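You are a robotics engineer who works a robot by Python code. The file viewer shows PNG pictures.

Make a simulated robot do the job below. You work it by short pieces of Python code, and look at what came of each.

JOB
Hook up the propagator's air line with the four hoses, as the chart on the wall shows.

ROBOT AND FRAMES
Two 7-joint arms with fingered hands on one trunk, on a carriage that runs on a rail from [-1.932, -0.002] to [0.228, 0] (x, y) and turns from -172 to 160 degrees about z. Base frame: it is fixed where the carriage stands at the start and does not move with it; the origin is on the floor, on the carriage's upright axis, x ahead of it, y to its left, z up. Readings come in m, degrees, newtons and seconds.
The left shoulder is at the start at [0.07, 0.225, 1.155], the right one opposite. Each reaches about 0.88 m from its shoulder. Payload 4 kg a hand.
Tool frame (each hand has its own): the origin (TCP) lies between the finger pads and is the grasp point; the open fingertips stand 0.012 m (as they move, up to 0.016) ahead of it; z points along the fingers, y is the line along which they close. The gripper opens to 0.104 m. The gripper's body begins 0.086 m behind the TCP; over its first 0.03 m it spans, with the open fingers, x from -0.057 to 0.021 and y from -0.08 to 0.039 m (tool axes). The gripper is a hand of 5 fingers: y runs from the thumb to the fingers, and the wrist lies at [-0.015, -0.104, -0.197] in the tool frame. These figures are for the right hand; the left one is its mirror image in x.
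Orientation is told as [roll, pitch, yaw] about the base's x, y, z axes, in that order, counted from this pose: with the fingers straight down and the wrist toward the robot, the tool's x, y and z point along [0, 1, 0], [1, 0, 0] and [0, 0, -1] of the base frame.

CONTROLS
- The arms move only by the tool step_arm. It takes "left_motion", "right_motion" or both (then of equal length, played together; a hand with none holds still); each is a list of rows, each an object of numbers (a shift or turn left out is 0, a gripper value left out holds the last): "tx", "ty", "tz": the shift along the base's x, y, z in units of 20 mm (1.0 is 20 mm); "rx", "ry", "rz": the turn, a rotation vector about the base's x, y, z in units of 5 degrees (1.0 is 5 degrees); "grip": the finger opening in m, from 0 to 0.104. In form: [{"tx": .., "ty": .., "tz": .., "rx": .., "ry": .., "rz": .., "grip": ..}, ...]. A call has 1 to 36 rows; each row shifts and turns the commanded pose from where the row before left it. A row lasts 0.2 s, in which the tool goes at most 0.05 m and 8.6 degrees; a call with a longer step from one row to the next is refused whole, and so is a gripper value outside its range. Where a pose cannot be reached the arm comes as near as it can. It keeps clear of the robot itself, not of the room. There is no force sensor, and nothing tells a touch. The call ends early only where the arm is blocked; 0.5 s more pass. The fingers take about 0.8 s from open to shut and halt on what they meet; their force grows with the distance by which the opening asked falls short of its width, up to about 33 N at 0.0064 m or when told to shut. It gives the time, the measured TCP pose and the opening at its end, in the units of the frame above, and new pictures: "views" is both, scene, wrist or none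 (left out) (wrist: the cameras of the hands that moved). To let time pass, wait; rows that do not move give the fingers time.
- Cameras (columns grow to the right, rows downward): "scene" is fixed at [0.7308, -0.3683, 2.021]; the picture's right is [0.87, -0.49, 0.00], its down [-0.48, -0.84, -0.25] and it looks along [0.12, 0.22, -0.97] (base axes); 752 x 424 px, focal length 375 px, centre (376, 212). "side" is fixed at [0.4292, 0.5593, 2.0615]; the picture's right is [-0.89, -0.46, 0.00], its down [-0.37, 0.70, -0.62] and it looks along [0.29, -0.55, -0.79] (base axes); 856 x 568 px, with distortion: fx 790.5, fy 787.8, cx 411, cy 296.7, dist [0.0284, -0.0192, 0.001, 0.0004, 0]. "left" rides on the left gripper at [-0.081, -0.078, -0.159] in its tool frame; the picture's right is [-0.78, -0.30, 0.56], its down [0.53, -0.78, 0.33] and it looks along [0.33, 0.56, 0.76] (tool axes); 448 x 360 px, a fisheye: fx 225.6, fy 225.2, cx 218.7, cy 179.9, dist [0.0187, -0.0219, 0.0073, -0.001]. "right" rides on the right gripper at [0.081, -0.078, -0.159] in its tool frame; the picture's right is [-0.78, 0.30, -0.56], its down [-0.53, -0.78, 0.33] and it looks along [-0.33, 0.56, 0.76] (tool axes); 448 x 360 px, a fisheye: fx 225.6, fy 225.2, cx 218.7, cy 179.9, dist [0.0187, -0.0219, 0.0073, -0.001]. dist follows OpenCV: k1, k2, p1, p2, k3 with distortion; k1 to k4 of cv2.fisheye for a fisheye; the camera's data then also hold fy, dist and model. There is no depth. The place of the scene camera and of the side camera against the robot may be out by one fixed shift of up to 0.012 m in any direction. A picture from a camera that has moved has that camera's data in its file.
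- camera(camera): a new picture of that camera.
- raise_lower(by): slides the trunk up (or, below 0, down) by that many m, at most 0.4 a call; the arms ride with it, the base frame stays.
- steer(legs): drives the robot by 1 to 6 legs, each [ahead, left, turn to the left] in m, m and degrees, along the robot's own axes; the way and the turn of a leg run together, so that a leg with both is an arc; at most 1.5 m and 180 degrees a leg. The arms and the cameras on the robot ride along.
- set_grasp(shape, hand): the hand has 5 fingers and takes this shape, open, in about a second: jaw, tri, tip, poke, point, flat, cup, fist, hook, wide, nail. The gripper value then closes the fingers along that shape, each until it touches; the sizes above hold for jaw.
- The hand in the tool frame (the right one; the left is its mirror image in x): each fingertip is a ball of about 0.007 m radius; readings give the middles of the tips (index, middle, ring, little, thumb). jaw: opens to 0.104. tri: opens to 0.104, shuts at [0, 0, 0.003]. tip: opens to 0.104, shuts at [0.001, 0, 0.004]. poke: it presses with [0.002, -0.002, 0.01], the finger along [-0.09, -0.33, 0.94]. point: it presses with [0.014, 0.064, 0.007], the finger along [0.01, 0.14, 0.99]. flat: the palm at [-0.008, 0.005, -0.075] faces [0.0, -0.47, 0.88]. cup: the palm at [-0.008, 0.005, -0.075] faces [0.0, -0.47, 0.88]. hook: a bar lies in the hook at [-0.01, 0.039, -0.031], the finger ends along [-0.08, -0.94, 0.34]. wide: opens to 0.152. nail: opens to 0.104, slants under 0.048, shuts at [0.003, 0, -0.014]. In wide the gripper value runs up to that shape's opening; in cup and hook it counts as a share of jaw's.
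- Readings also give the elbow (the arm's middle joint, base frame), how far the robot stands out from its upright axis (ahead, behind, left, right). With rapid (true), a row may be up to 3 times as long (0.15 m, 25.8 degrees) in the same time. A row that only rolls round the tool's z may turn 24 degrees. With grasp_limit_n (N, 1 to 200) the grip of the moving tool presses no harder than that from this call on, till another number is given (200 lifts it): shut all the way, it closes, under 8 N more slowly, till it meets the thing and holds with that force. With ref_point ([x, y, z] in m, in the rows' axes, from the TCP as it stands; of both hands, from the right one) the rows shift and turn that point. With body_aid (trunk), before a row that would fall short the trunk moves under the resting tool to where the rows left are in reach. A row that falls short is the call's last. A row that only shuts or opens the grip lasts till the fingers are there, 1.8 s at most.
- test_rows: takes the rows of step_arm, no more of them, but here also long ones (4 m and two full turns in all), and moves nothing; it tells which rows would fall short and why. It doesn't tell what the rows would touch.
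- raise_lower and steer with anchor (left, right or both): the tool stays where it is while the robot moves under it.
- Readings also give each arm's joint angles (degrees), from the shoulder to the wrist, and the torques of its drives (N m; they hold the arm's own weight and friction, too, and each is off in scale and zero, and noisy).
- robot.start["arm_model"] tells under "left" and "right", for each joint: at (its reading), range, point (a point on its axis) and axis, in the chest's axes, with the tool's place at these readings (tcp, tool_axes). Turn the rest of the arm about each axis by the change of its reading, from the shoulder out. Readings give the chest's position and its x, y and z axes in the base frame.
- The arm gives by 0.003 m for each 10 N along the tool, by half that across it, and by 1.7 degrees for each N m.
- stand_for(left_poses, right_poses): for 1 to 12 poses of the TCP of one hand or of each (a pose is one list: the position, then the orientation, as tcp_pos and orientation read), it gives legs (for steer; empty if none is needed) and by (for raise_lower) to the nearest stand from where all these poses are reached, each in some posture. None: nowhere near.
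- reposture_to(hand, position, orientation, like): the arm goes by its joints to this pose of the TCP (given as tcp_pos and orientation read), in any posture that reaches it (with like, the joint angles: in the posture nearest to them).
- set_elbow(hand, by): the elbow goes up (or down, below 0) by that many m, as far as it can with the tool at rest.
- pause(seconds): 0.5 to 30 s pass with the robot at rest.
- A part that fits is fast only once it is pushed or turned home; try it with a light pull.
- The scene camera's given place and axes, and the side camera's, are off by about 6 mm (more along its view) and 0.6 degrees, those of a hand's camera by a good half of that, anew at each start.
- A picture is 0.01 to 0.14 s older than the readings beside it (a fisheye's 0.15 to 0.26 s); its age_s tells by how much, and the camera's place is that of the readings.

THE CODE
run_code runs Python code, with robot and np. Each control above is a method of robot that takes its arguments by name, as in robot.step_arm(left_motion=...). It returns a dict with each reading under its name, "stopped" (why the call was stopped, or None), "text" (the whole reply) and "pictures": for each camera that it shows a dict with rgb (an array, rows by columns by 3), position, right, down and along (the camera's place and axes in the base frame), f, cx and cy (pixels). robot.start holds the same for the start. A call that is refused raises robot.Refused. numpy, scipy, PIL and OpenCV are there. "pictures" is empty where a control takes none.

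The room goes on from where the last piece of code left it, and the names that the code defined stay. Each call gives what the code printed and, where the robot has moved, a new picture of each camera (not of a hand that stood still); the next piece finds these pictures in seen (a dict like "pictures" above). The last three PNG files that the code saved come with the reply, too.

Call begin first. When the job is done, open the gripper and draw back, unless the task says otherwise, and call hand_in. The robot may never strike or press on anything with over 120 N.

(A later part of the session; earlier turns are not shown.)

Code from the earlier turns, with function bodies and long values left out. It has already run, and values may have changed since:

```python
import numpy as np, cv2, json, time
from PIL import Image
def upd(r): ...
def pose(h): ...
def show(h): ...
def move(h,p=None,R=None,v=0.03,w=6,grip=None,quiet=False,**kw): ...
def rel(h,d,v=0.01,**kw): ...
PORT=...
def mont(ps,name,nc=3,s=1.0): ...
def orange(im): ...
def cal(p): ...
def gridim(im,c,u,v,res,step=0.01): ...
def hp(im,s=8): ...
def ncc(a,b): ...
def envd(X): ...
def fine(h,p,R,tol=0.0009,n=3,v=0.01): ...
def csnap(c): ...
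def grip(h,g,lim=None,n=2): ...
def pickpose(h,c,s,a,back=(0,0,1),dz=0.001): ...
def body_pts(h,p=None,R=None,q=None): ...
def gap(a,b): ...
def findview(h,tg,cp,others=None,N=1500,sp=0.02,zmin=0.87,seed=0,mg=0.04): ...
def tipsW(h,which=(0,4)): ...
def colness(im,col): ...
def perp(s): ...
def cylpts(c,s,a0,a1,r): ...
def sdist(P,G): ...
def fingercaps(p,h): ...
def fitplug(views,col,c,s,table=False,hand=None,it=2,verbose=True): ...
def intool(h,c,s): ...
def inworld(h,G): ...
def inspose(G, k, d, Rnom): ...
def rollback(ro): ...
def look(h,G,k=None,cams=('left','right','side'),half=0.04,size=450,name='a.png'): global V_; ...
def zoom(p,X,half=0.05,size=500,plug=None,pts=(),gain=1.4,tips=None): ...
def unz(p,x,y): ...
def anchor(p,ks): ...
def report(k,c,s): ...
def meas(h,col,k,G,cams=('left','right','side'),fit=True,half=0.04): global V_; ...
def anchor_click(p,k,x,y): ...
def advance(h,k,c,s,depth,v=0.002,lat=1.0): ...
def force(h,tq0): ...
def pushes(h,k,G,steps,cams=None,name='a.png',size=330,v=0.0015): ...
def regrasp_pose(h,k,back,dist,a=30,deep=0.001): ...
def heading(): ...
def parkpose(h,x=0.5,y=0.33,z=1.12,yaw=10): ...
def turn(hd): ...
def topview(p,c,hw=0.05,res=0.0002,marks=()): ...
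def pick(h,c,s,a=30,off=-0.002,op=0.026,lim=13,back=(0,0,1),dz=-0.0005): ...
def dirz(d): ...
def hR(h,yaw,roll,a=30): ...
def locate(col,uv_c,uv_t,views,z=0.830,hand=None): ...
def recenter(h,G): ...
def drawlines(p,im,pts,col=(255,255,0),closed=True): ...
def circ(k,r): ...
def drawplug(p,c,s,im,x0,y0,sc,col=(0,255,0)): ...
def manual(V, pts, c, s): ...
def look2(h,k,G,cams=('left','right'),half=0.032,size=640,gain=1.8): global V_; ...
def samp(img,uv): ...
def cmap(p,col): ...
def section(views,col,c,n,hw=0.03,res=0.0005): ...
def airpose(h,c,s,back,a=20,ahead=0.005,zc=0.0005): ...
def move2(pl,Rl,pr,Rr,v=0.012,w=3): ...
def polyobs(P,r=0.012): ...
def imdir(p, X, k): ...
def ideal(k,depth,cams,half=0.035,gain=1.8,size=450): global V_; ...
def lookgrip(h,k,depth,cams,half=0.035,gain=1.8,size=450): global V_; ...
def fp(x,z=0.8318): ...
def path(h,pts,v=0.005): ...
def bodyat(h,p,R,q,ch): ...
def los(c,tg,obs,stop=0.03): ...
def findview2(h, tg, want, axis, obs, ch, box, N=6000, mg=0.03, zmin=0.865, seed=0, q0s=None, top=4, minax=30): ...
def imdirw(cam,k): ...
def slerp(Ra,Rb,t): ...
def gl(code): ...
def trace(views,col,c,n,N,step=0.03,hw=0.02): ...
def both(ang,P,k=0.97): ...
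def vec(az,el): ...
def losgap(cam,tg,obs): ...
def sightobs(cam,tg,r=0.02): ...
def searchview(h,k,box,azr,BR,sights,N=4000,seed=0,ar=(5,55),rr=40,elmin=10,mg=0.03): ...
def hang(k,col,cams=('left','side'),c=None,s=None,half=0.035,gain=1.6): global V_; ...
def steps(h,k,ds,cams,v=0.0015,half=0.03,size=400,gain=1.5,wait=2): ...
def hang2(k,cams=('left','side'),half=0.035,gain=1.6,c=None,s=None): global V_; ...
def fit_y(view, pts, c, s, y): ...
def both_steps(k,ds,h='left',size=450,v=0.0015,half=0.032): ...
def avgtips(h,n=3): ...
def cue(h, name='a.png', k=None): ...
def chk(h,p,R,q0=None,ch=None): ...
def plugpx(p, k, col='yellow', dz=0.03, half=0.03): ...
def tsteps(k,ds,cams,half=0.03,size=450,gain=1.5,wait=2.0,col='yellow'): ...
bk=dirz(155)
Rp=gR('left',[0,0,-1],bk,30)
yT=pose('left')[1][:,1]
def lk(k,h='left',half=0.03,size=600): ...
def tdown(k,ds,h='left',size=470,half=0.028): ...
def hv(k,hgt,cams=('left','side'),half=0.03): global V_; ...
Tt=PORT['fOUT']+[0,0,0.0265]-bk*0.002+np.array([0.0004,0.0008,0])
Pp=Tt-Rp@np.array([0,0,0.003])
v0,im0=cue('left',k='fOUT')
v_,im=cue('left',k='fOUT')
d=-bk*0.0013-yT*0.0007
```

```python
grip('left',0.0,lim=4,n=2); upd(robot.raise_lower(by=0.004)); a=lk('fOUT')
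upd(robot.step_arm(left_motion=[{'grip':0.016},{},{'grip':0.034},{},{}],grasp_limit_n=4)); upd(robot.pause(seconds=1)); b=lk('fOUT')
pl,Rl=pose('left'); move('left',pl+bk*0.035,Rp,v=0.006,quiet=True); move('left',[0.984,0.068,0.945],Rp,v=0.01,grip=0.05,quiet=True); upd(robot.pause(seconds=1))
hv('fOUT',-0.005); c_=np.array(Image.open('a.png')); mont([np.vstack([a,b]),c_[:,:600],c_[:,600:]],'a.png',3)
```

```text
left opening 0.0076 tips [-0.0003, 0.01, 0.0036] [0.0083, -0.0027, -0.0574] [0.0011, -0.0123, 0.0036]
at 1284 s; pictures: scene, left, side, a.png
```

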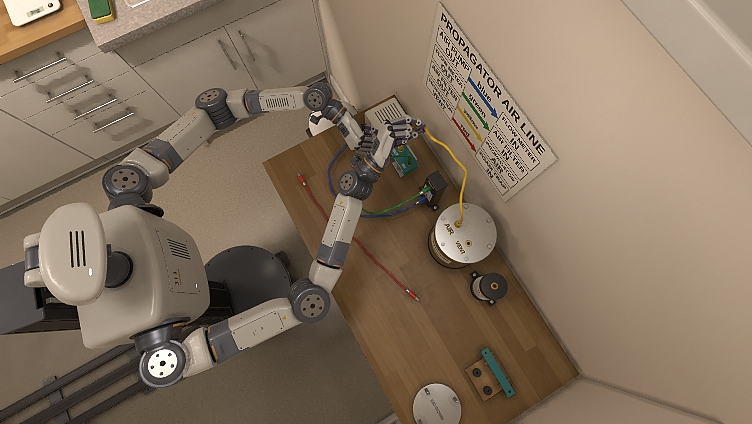

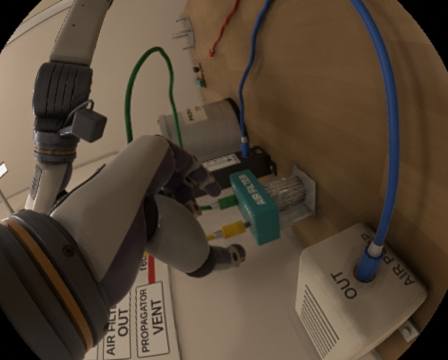

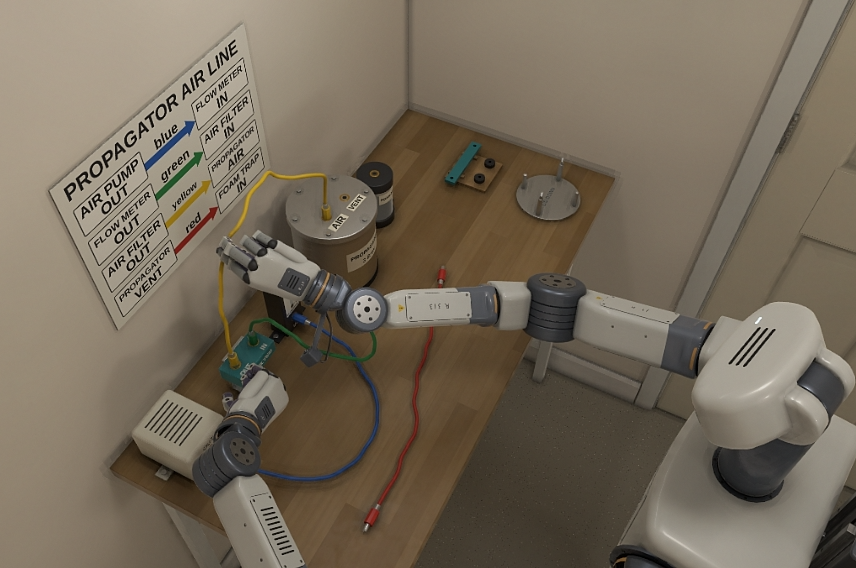

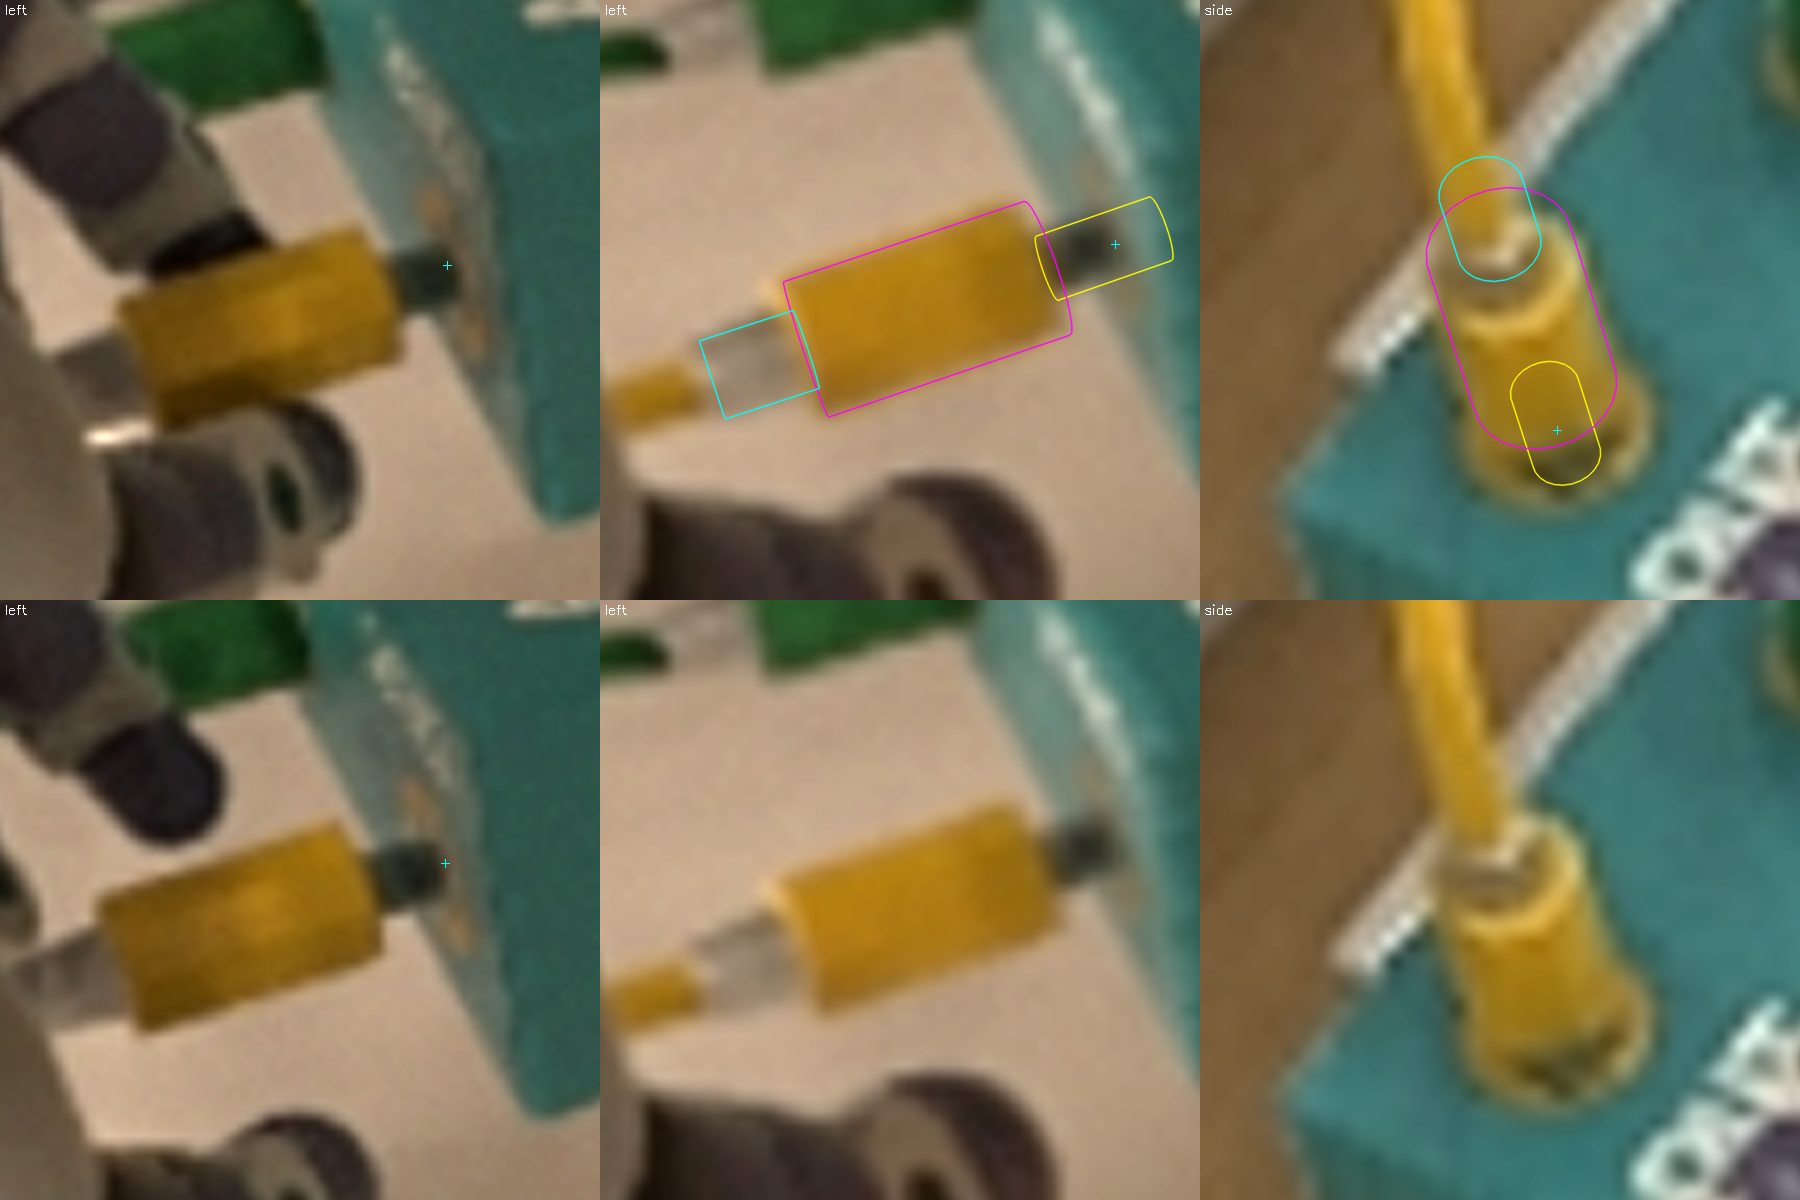

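```python
upd(robot.raise_lower(by=0.003)); upd(robot.pause(seconds=1.5)); hv('fOUT',-0.004); show('right')
```

```text
right [ 1.0476 -0.032   1.16  ] [-90.2, -49.7, 77.8] open 0.0 q [75.2, -1.0, -63.2, 55.4, -62.6, -29.5, 68.2] elb [0.5893, -0.259, 1.0278] chest [0.2232, 0.0011, 1.1073]
at 1287 s; pictures: scene, right, left, side, a.png
```

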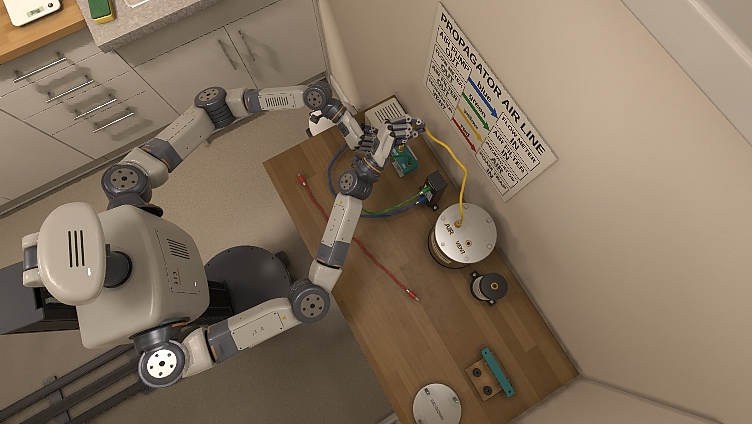

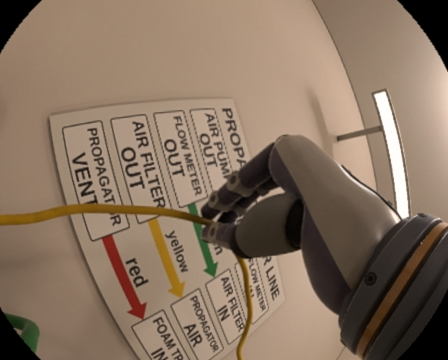

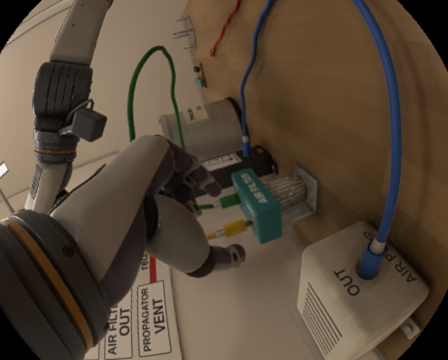

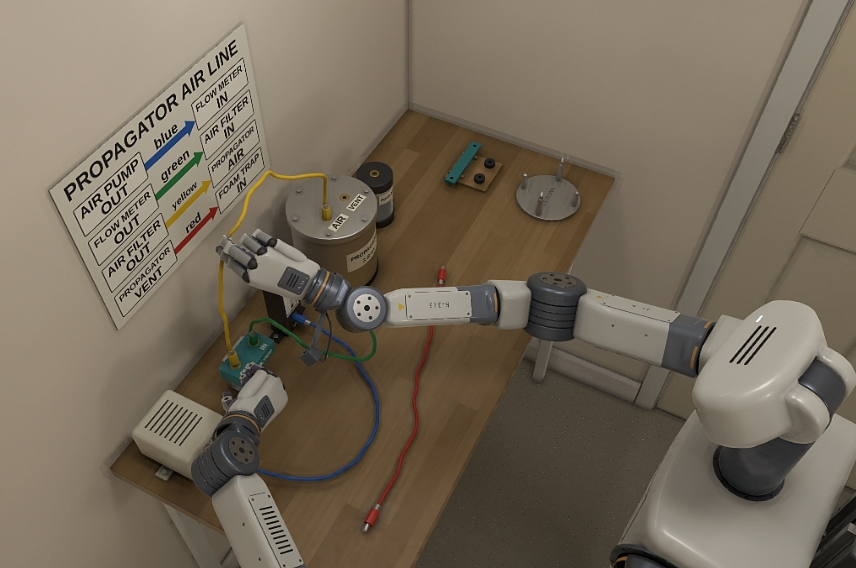

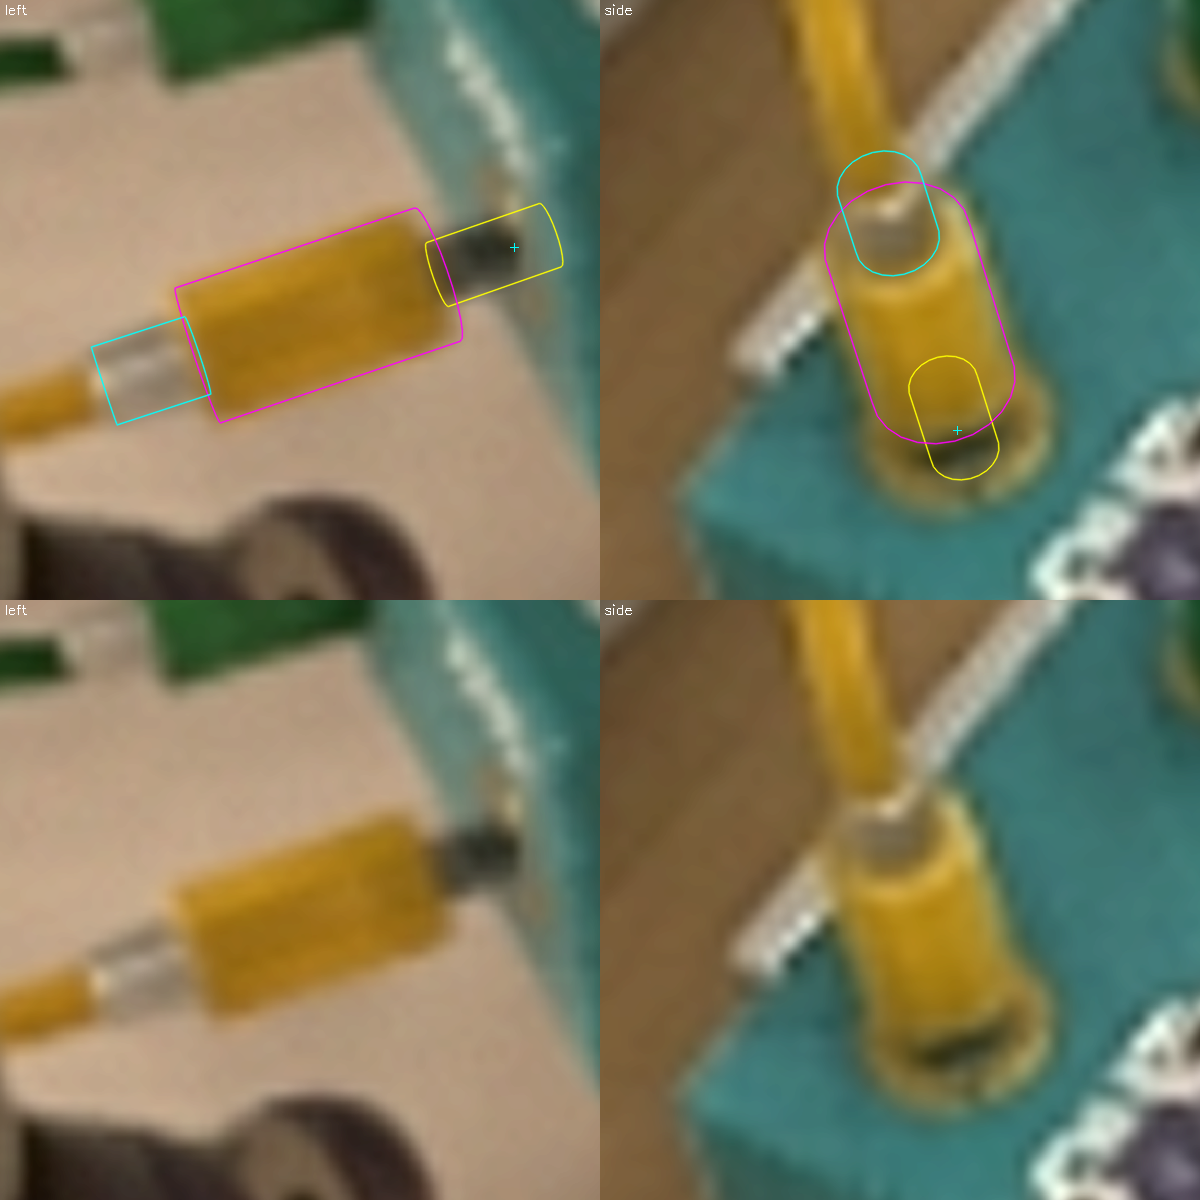

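```python
def settips(h,Tt,R,bk,op=0.034,pre=0.03):
    Pp=Tt-R@np.array([0,0,0.003]); grip(h,op)
    if pre: move(h,Pp+bk*pre+[0,0,0.004],R,v=0.008,quiet=True)
    move(h,Pp,R,v=0.004,quiet=True)
    for i in range(3):
        M=avgtips(h,4); print('tips err',np.round((M-Tt)*1000,1),'deep',round((Tt-M)@bk*1000,1))
        if np.linalg.norm(M-Tt)<0.0007 or i==2: break
        rel(h,(Tt-M)*0.7,v=0.002)
Tt=PORT['fOUT']+[0,0,0.025]-bk*0.0008
settips('left',Tt,Rp,bk)
upd(robot.step_arm(left_motion=[{'grip':0.022},{},{}],grasp_limit_n=6))
v0,im0=cue('left',k='fOUT')
grip('left',0.0,lim=6,n=4); v_,im=cue('left',k='fOUT'); grip('left',0.0,lim=10,n=4); v_,im2=cue('left',k='fOUT'); mont([im0,im,im2],'a.png',3)
```

```text
left opening 0.0315 tips [0.0003, 0.0251, 0.0047] [0.0091, -0.0033, -0.0474] [0.0001, -0.0254, 0.0028]
tips err [ 1.   0.9 -0.5] deep 0.5
tips err [-0.   0.8 -0.4] deep -0.4
tips err [-1.8  0.9  0.4] deep -2.0
left opening 0.0099 tips [-0.0003, 0.0118, 0.0039] [0.009, -0.0032, -0.0578] [0.0002, -0.0139, 0.0025]
left opening 0.0095 tips [-0.0003, 0.0118, 0.0039] [0.0082, -0.0016, -0.0595] [-0.0007, -0.0129, 0.003]
at 1302 s; pictures: scene, left, side, a.png
```

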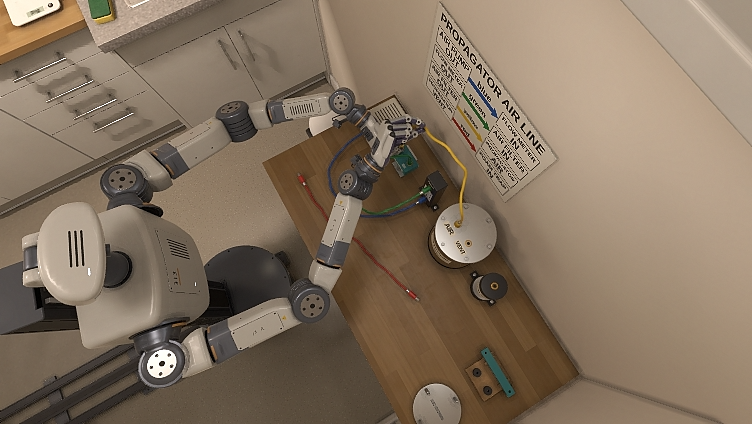

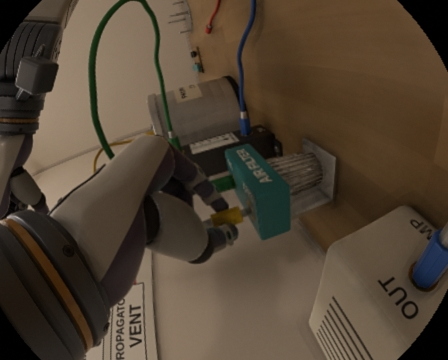

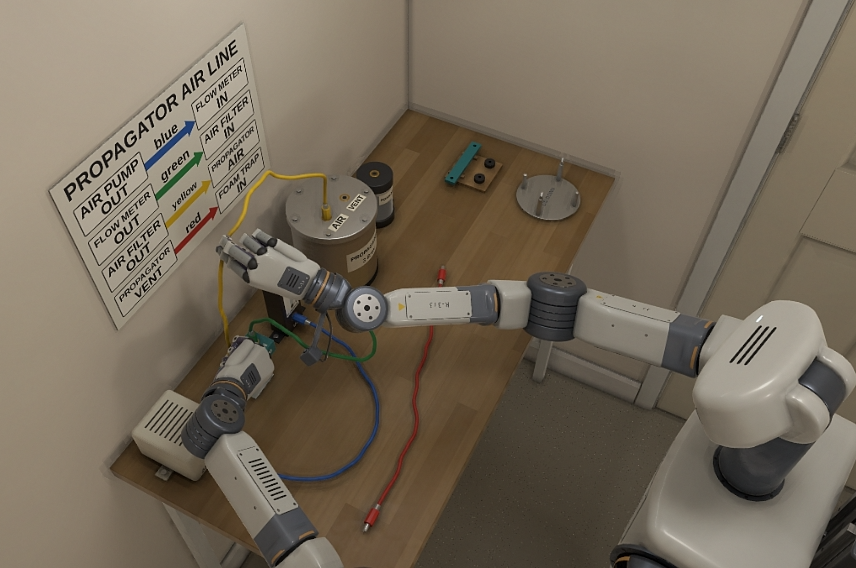

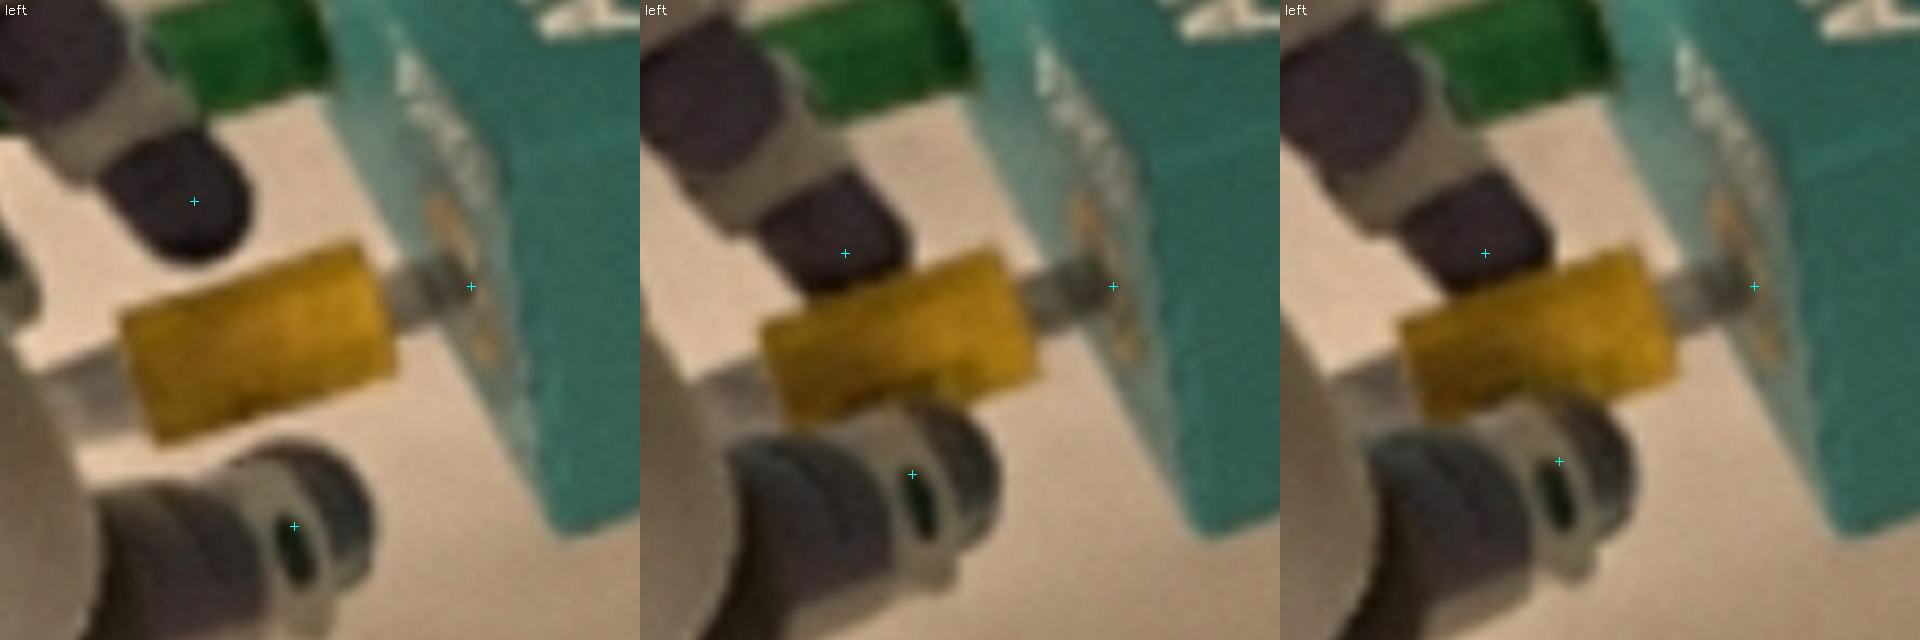

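```python
tdown('fOUT',[-0.002,-0.002,-0.002])
```

```text
-0.002 F [-0.3  0.6 -2. ] open 0.0095 [-0.8  1.1 23.6]
-0.002 F [ 0.  -0.3 -3.1] open 0.0086 [-1.7  0.5 22.5]
-0.002 F [-0.1 -0.6 -2.8] open 0.0085 [-1.6 -0.2 20.8]
at 1306 s; pictures: scene, right, left, side, a.png
```

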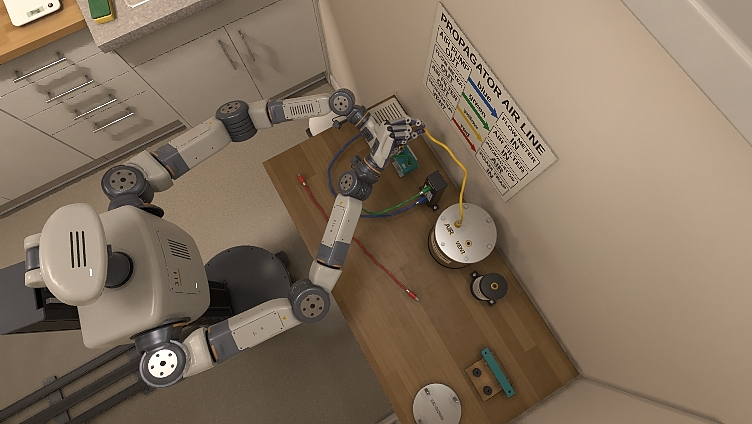

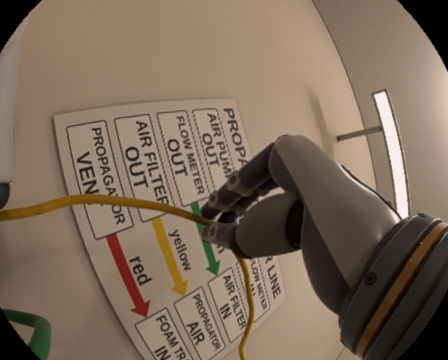

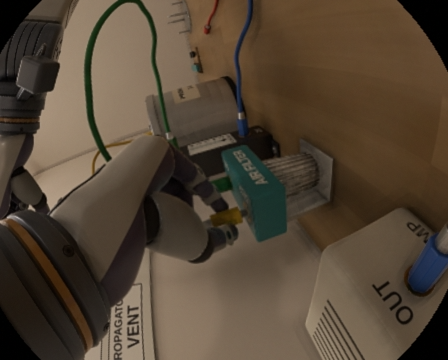

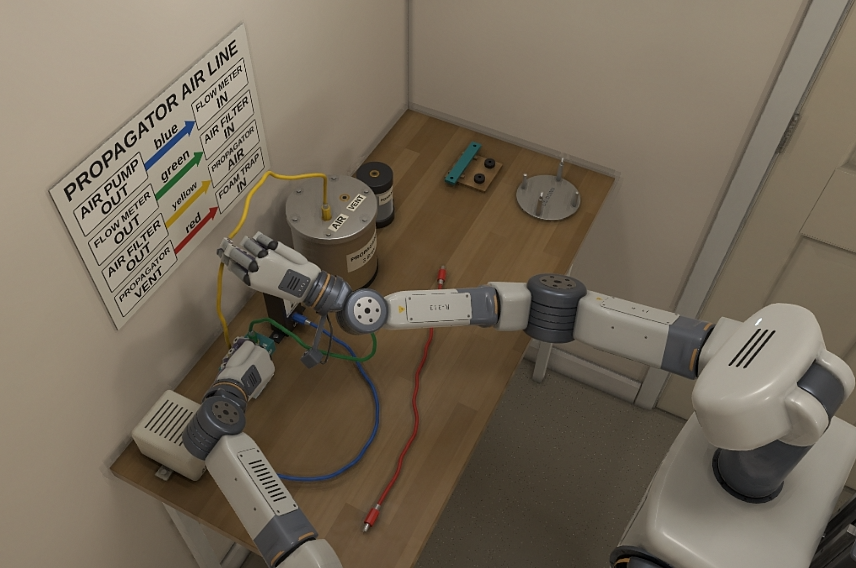

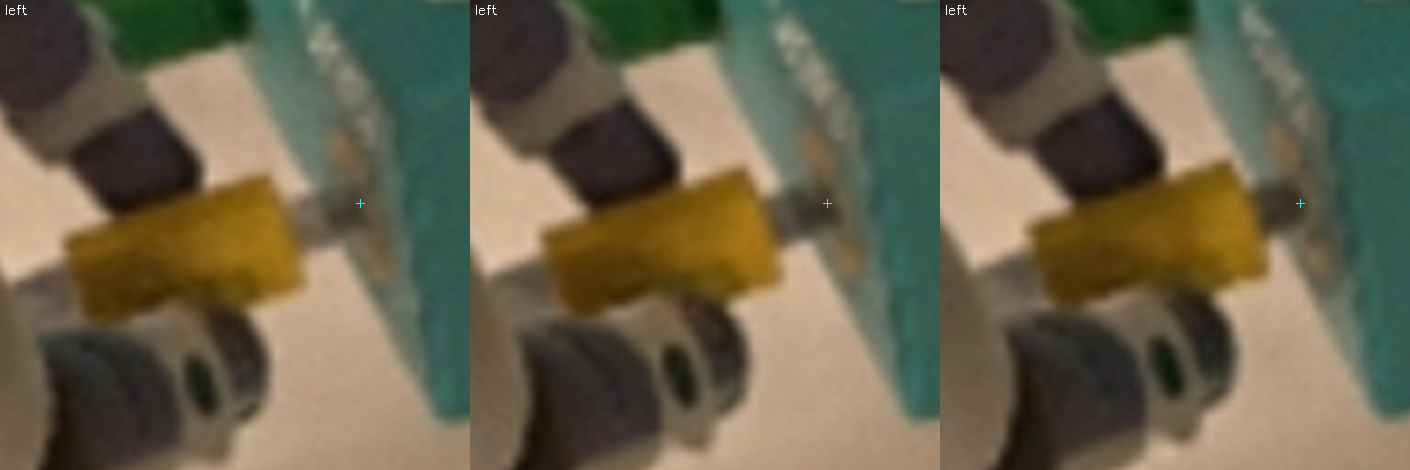

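```python
tdown('fOUT',[-0.002]); a=np.array(Image.open('a.png'))
grip('left',0.0,lim=16,n=3)
tdown('fOUT',[-0.002,-0.002,-0.002]); b=np.array(Image.open('a.png')); Image.fromarray(np.hstack([a,b])).save('a.png')
```

```text
-0.002 F [ 0.8 -0.3 -1.4] open 0.0085 [-1.6  0.6 19.1]
left opening 0.0085 tips [-0.001, 0.0114, 0.0038] [0.0082, -0.0016, -0.0595] [0.0001, -0.0121, 0.0028]
-0.002 F [-0.8  0.3 -2.5] open 0.0074 [-2.   0.3 18.4]
-0.002 F [-1.7 -0.3 -4.7] open 0.0077 [-3.1  0.2 16.7]
-0.002 F [-0.5 -0.2 -5.9] open 0.0077 [-4.   1.9 16.7]
at 1312 s; pictures: scene, right, left, side, a.png
```

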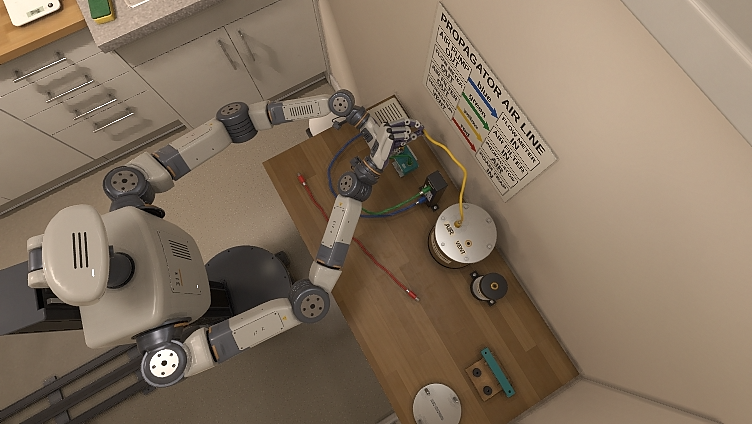

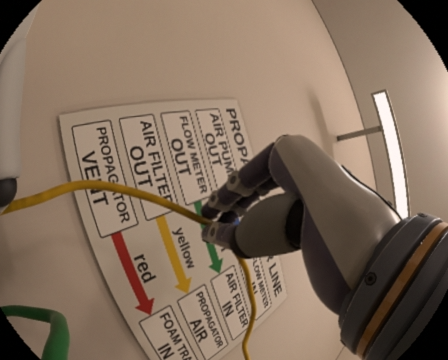

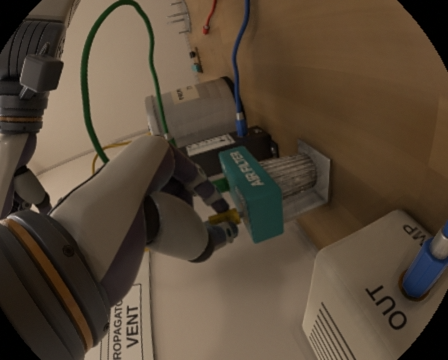

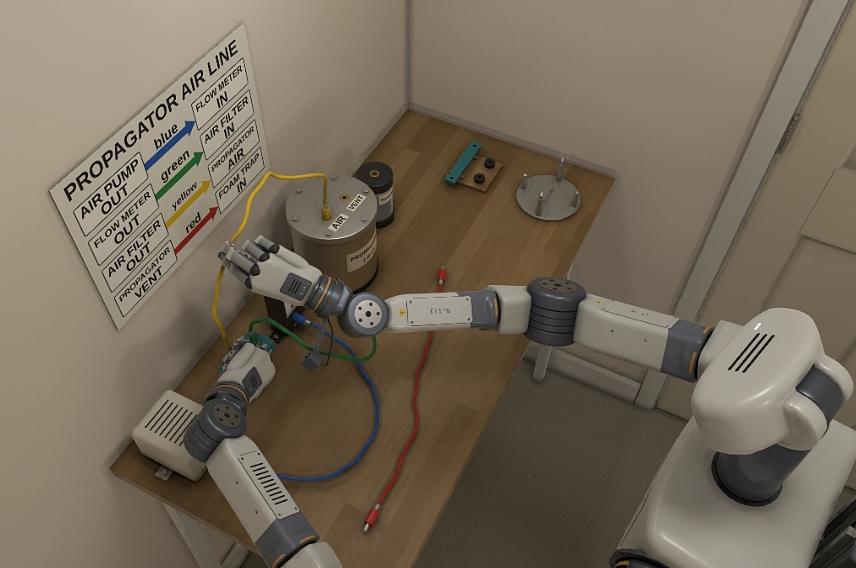

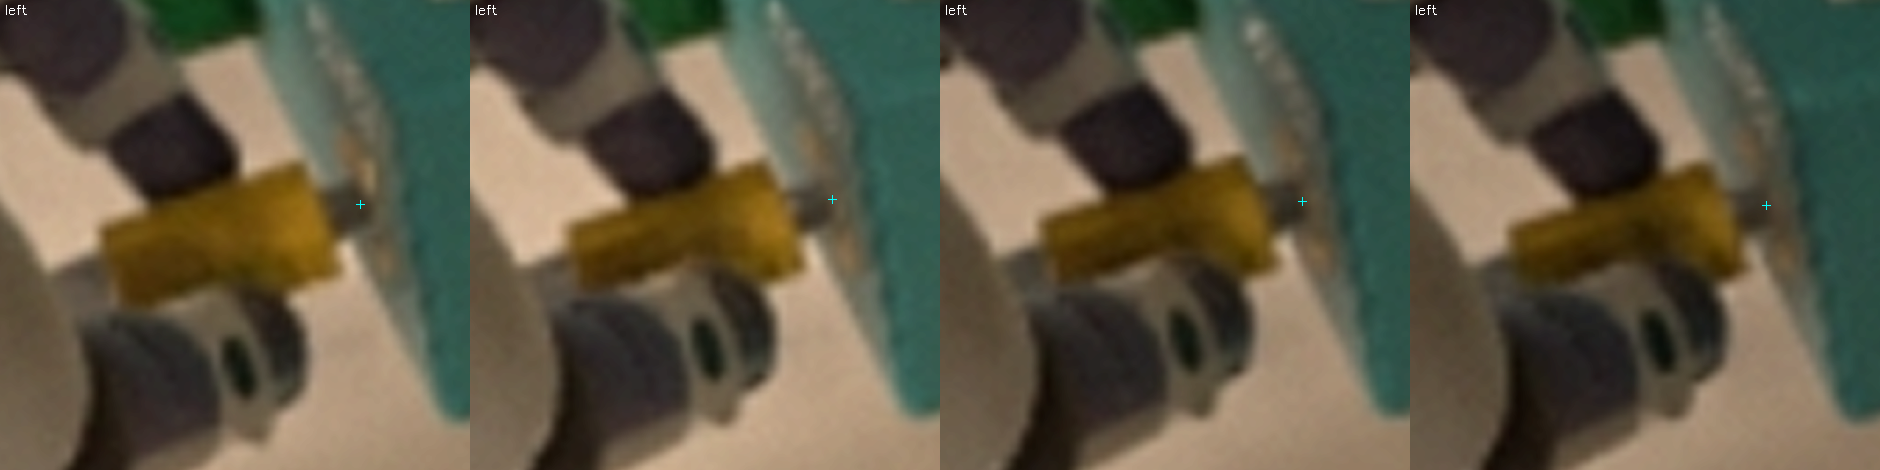

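```python
grip('left',0.0,lim=5,n=2); upd(robot.raise_lower(by=0.006))
upd(robot.step_arm(left_motion=[{'grip':0.016},{},{'grip':0.03},{},{}],grasp_limit_n=4))
Tt=PORT['fOUT']+[0,0,0.0215]-bk*0.001
def settips(h,Tt,R,bk,op=0.034,pre=0.03,n=8):
    Pp=Tt-R@np.array([0,0,0.003]); grip(h,op)
    if pre: move(h,Pp+bk*pre+[0,0,0.004],R,v=0.008,quiet=True)
    move(h,Pp,R,v=0.004,quiet=True)
    for i in range(4):
        M=avgtips(h,n); print('tips err',np.round((M-Tt)*1000,1),'deep',round((Tt-M)@bk*1000,1))
        if (np.linalg.norm(M-Tt)<0.0009 and abs((Tt-M)@bk)<0.0005) or i==3: break
        rel(h,(Tt-M)*0.7,v=0.002)
settips('left',Tt,Rp,bk,op=0.03,pre=0)
v0,im0=cue('left',k='fOUT')
grip('left',0.0,lim=6,n=5); v_,im=cue('left',k='fOUT'); grip('left',0.0,lim=12,n=4); v_,im2=cue('left',k='fOUT'); mont([im0,im,im2],'a.png',3)
```

```text
left opening 0.0076 tips [-0.0014, 0.0107, 0.0043] [0.0082, -0.0016, -0.0595] [-0.0007, -0.0117, 0.0027]
left opening 0.0285 tips [-0.0002, 0.022, 0.0037] [0.009, -0.0045, -0.0478] [-0.0007, -0.0223, 0.0033]
tips err [-1.  -0.6 -1.2] deep -0.7
tips err [ 0.3 -0.5  0.8] deep 0.5
tips err [-0.7 -0.3 -0.2] deep -0.5
left opening 0.0092 tips [-0.0009, 0.0112, 0.005] [0.0086, -0.0028, -0.0587] [-0.0011, -0.0149, 0.0031]
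left opening 0.0088 tips [-0.0043, 0.0099, 0.0051] [0.0086, -0.0028, -0.0587] [-0.0005, -0.0143, 0.0029]
at 1331 s; pictures: scene, right, left, side, a.png
```

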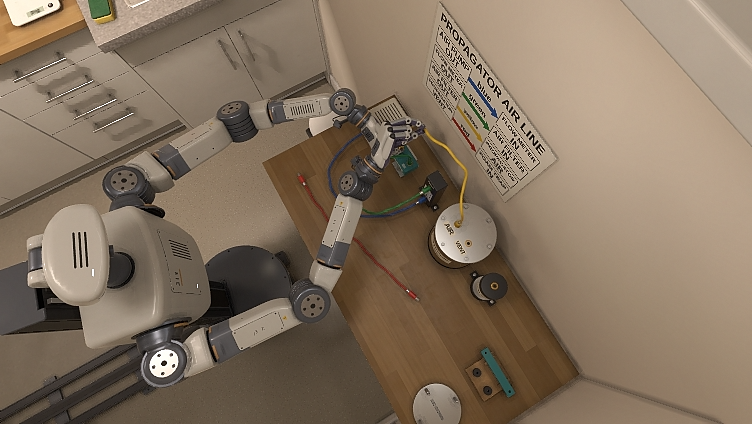

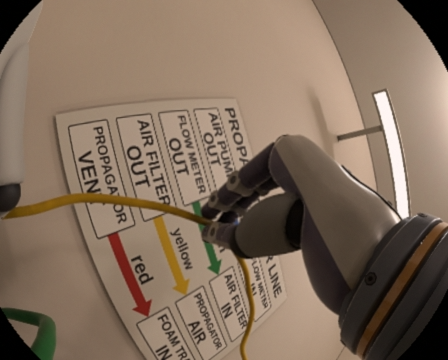

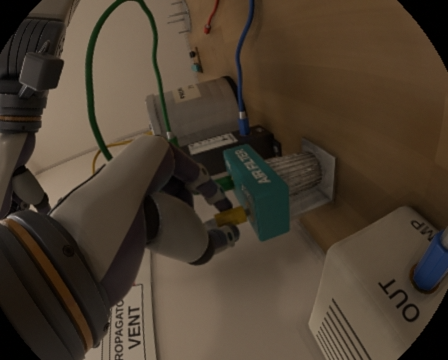

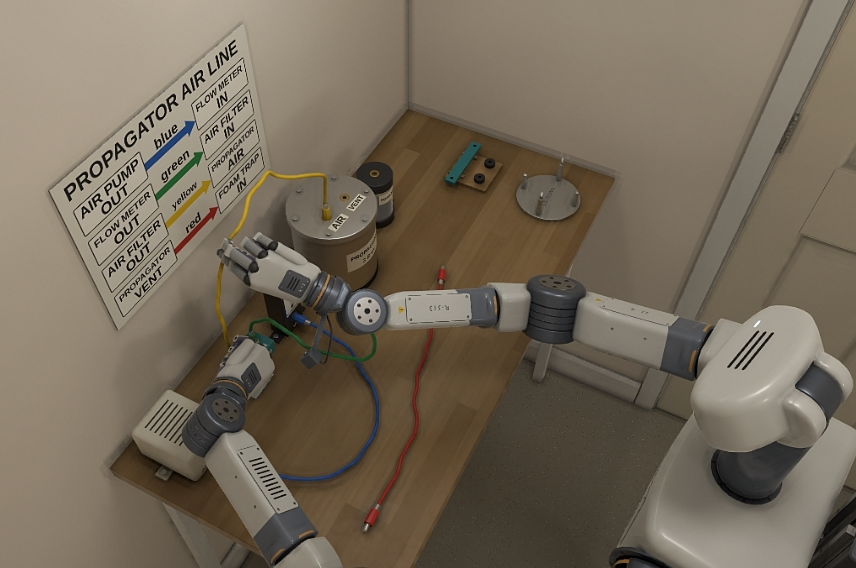

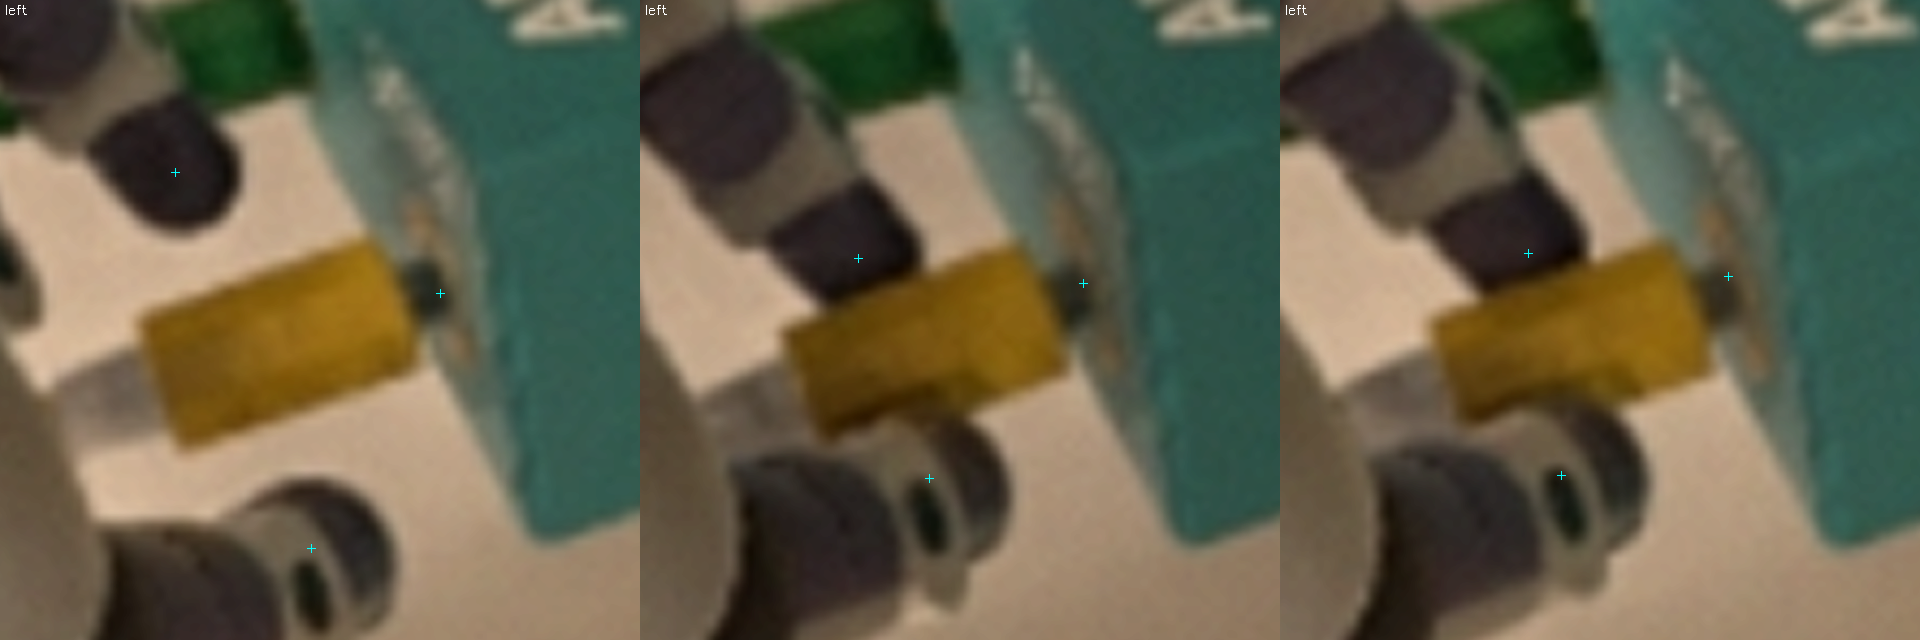

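```python
rel('left',-bk*0.0012,v=0.001); grip('left',0.0,lim=18,n=3); grip('left',0.0,lim=25,n=3)
d=np.array([0,0,-0.003])-bk*0.0007-yT*0.0003
tdown('fOUT',[d*0.001,d,d,d])
```

```text
left opening 0.0072 tips [-0.0013, 0.0095, 0.0051] [0.0086, -0.0028, -0.0587] [-0.0026, -0.0138, 0.003]
left opening 0.0062 tips [-0.0013, 0.0097, 0.0042] [0.0086, -0.0028, -0.0587] [-0.0016, -0.0137, 0.0008]
[ 0. -0. -0.] F [ 0.1 -0.3  0.1] open 0.0062 [-0.8  0.9 20.1]
[ 0.0008 -0.     -0.003 ] F [ 1.1 -0.8 -4. ] open 0.0062 [ 1.   0.9 20.8]
[ 0.0008 -0.     -0.003 ] F [ 2.3 -0.9 -7.3] open 0.0062 [ 1.2  0.6 20.2]
[ 0.0008 -0.     -0.003 ] F [ 4.5 -1.2 -9.1] open 0.0064 [ 1.1  0.1 20.9]
at 1340 s; pictures: scene, right, side, a.png
```

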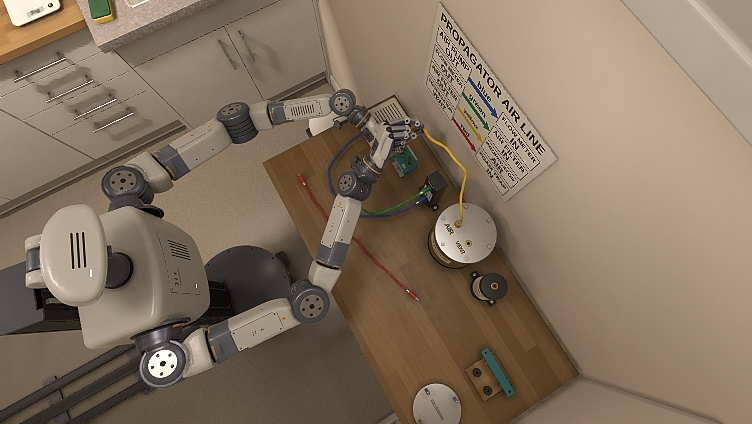

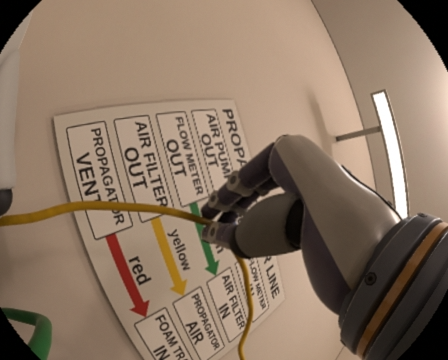

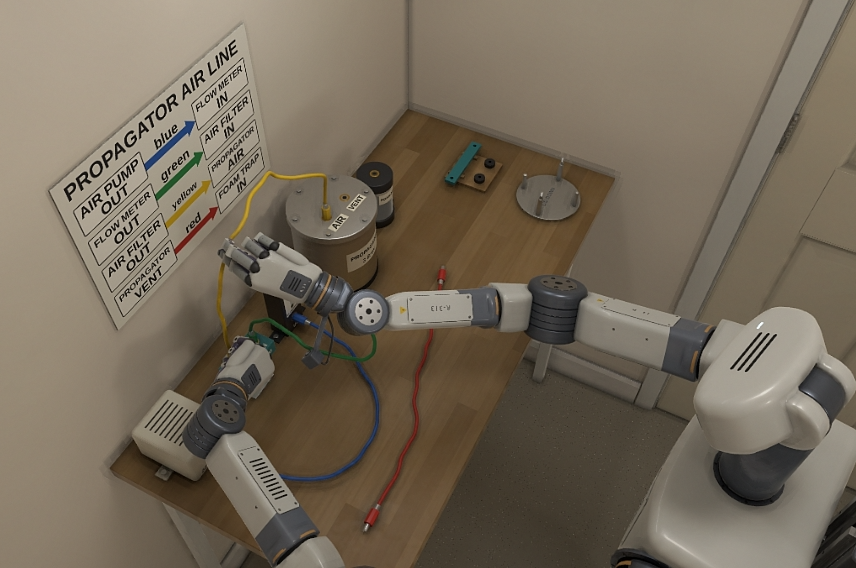

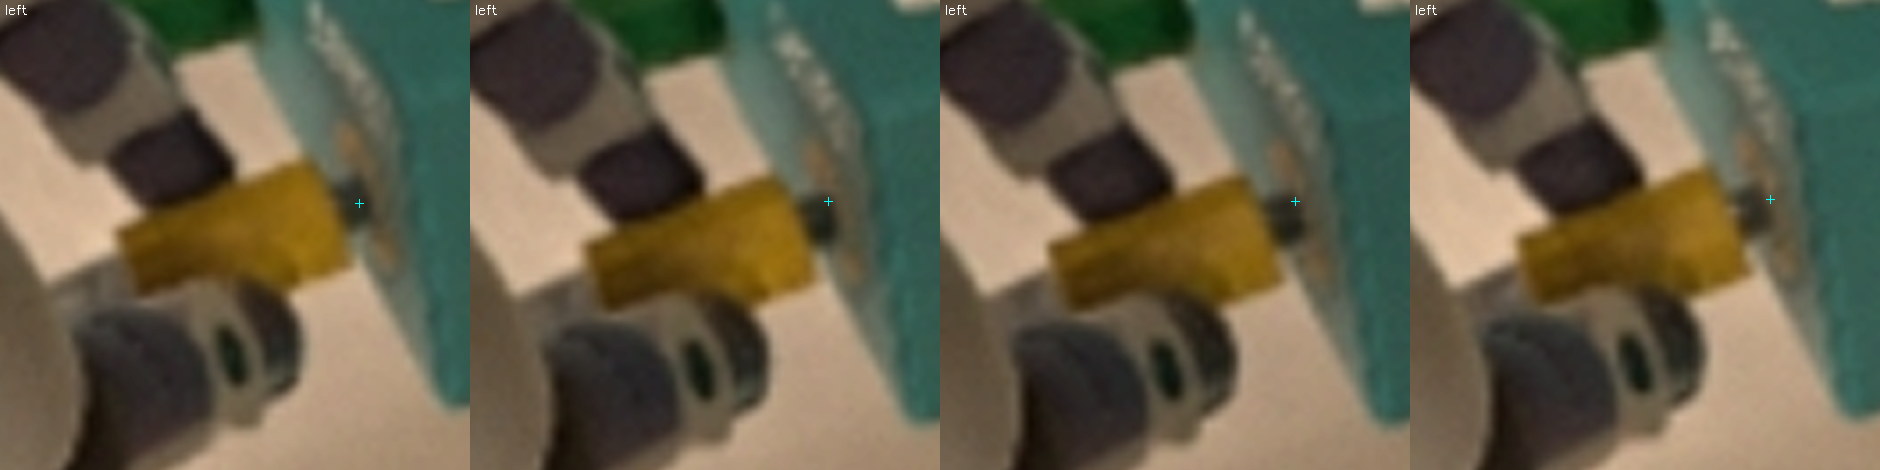

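```python
tdown('fOUT',[np.array([-0.0016,-0.0005,-0.001]),np.array([-0.0012,-0.0003,-0.002]),np.array([0,0,-0.002])])
```

```text
[-0.0016 -0.0005 -0.001 ] F [-3.5  1.2 -1.5] open 0.0063 [-0.6  1.  21.3]
[-0.0012 -0.0003 -0.002 ] F [-4.3  0.8 -2.8] open 0.0062 [-0.8  1.3 19.4]
[ 0.     0.    -0.002] F [-2.   0.6 -3.7] open 0.0067 [-0.1  1.2 18.3]
at 1345 s; pictures: scene, side, a.png
```

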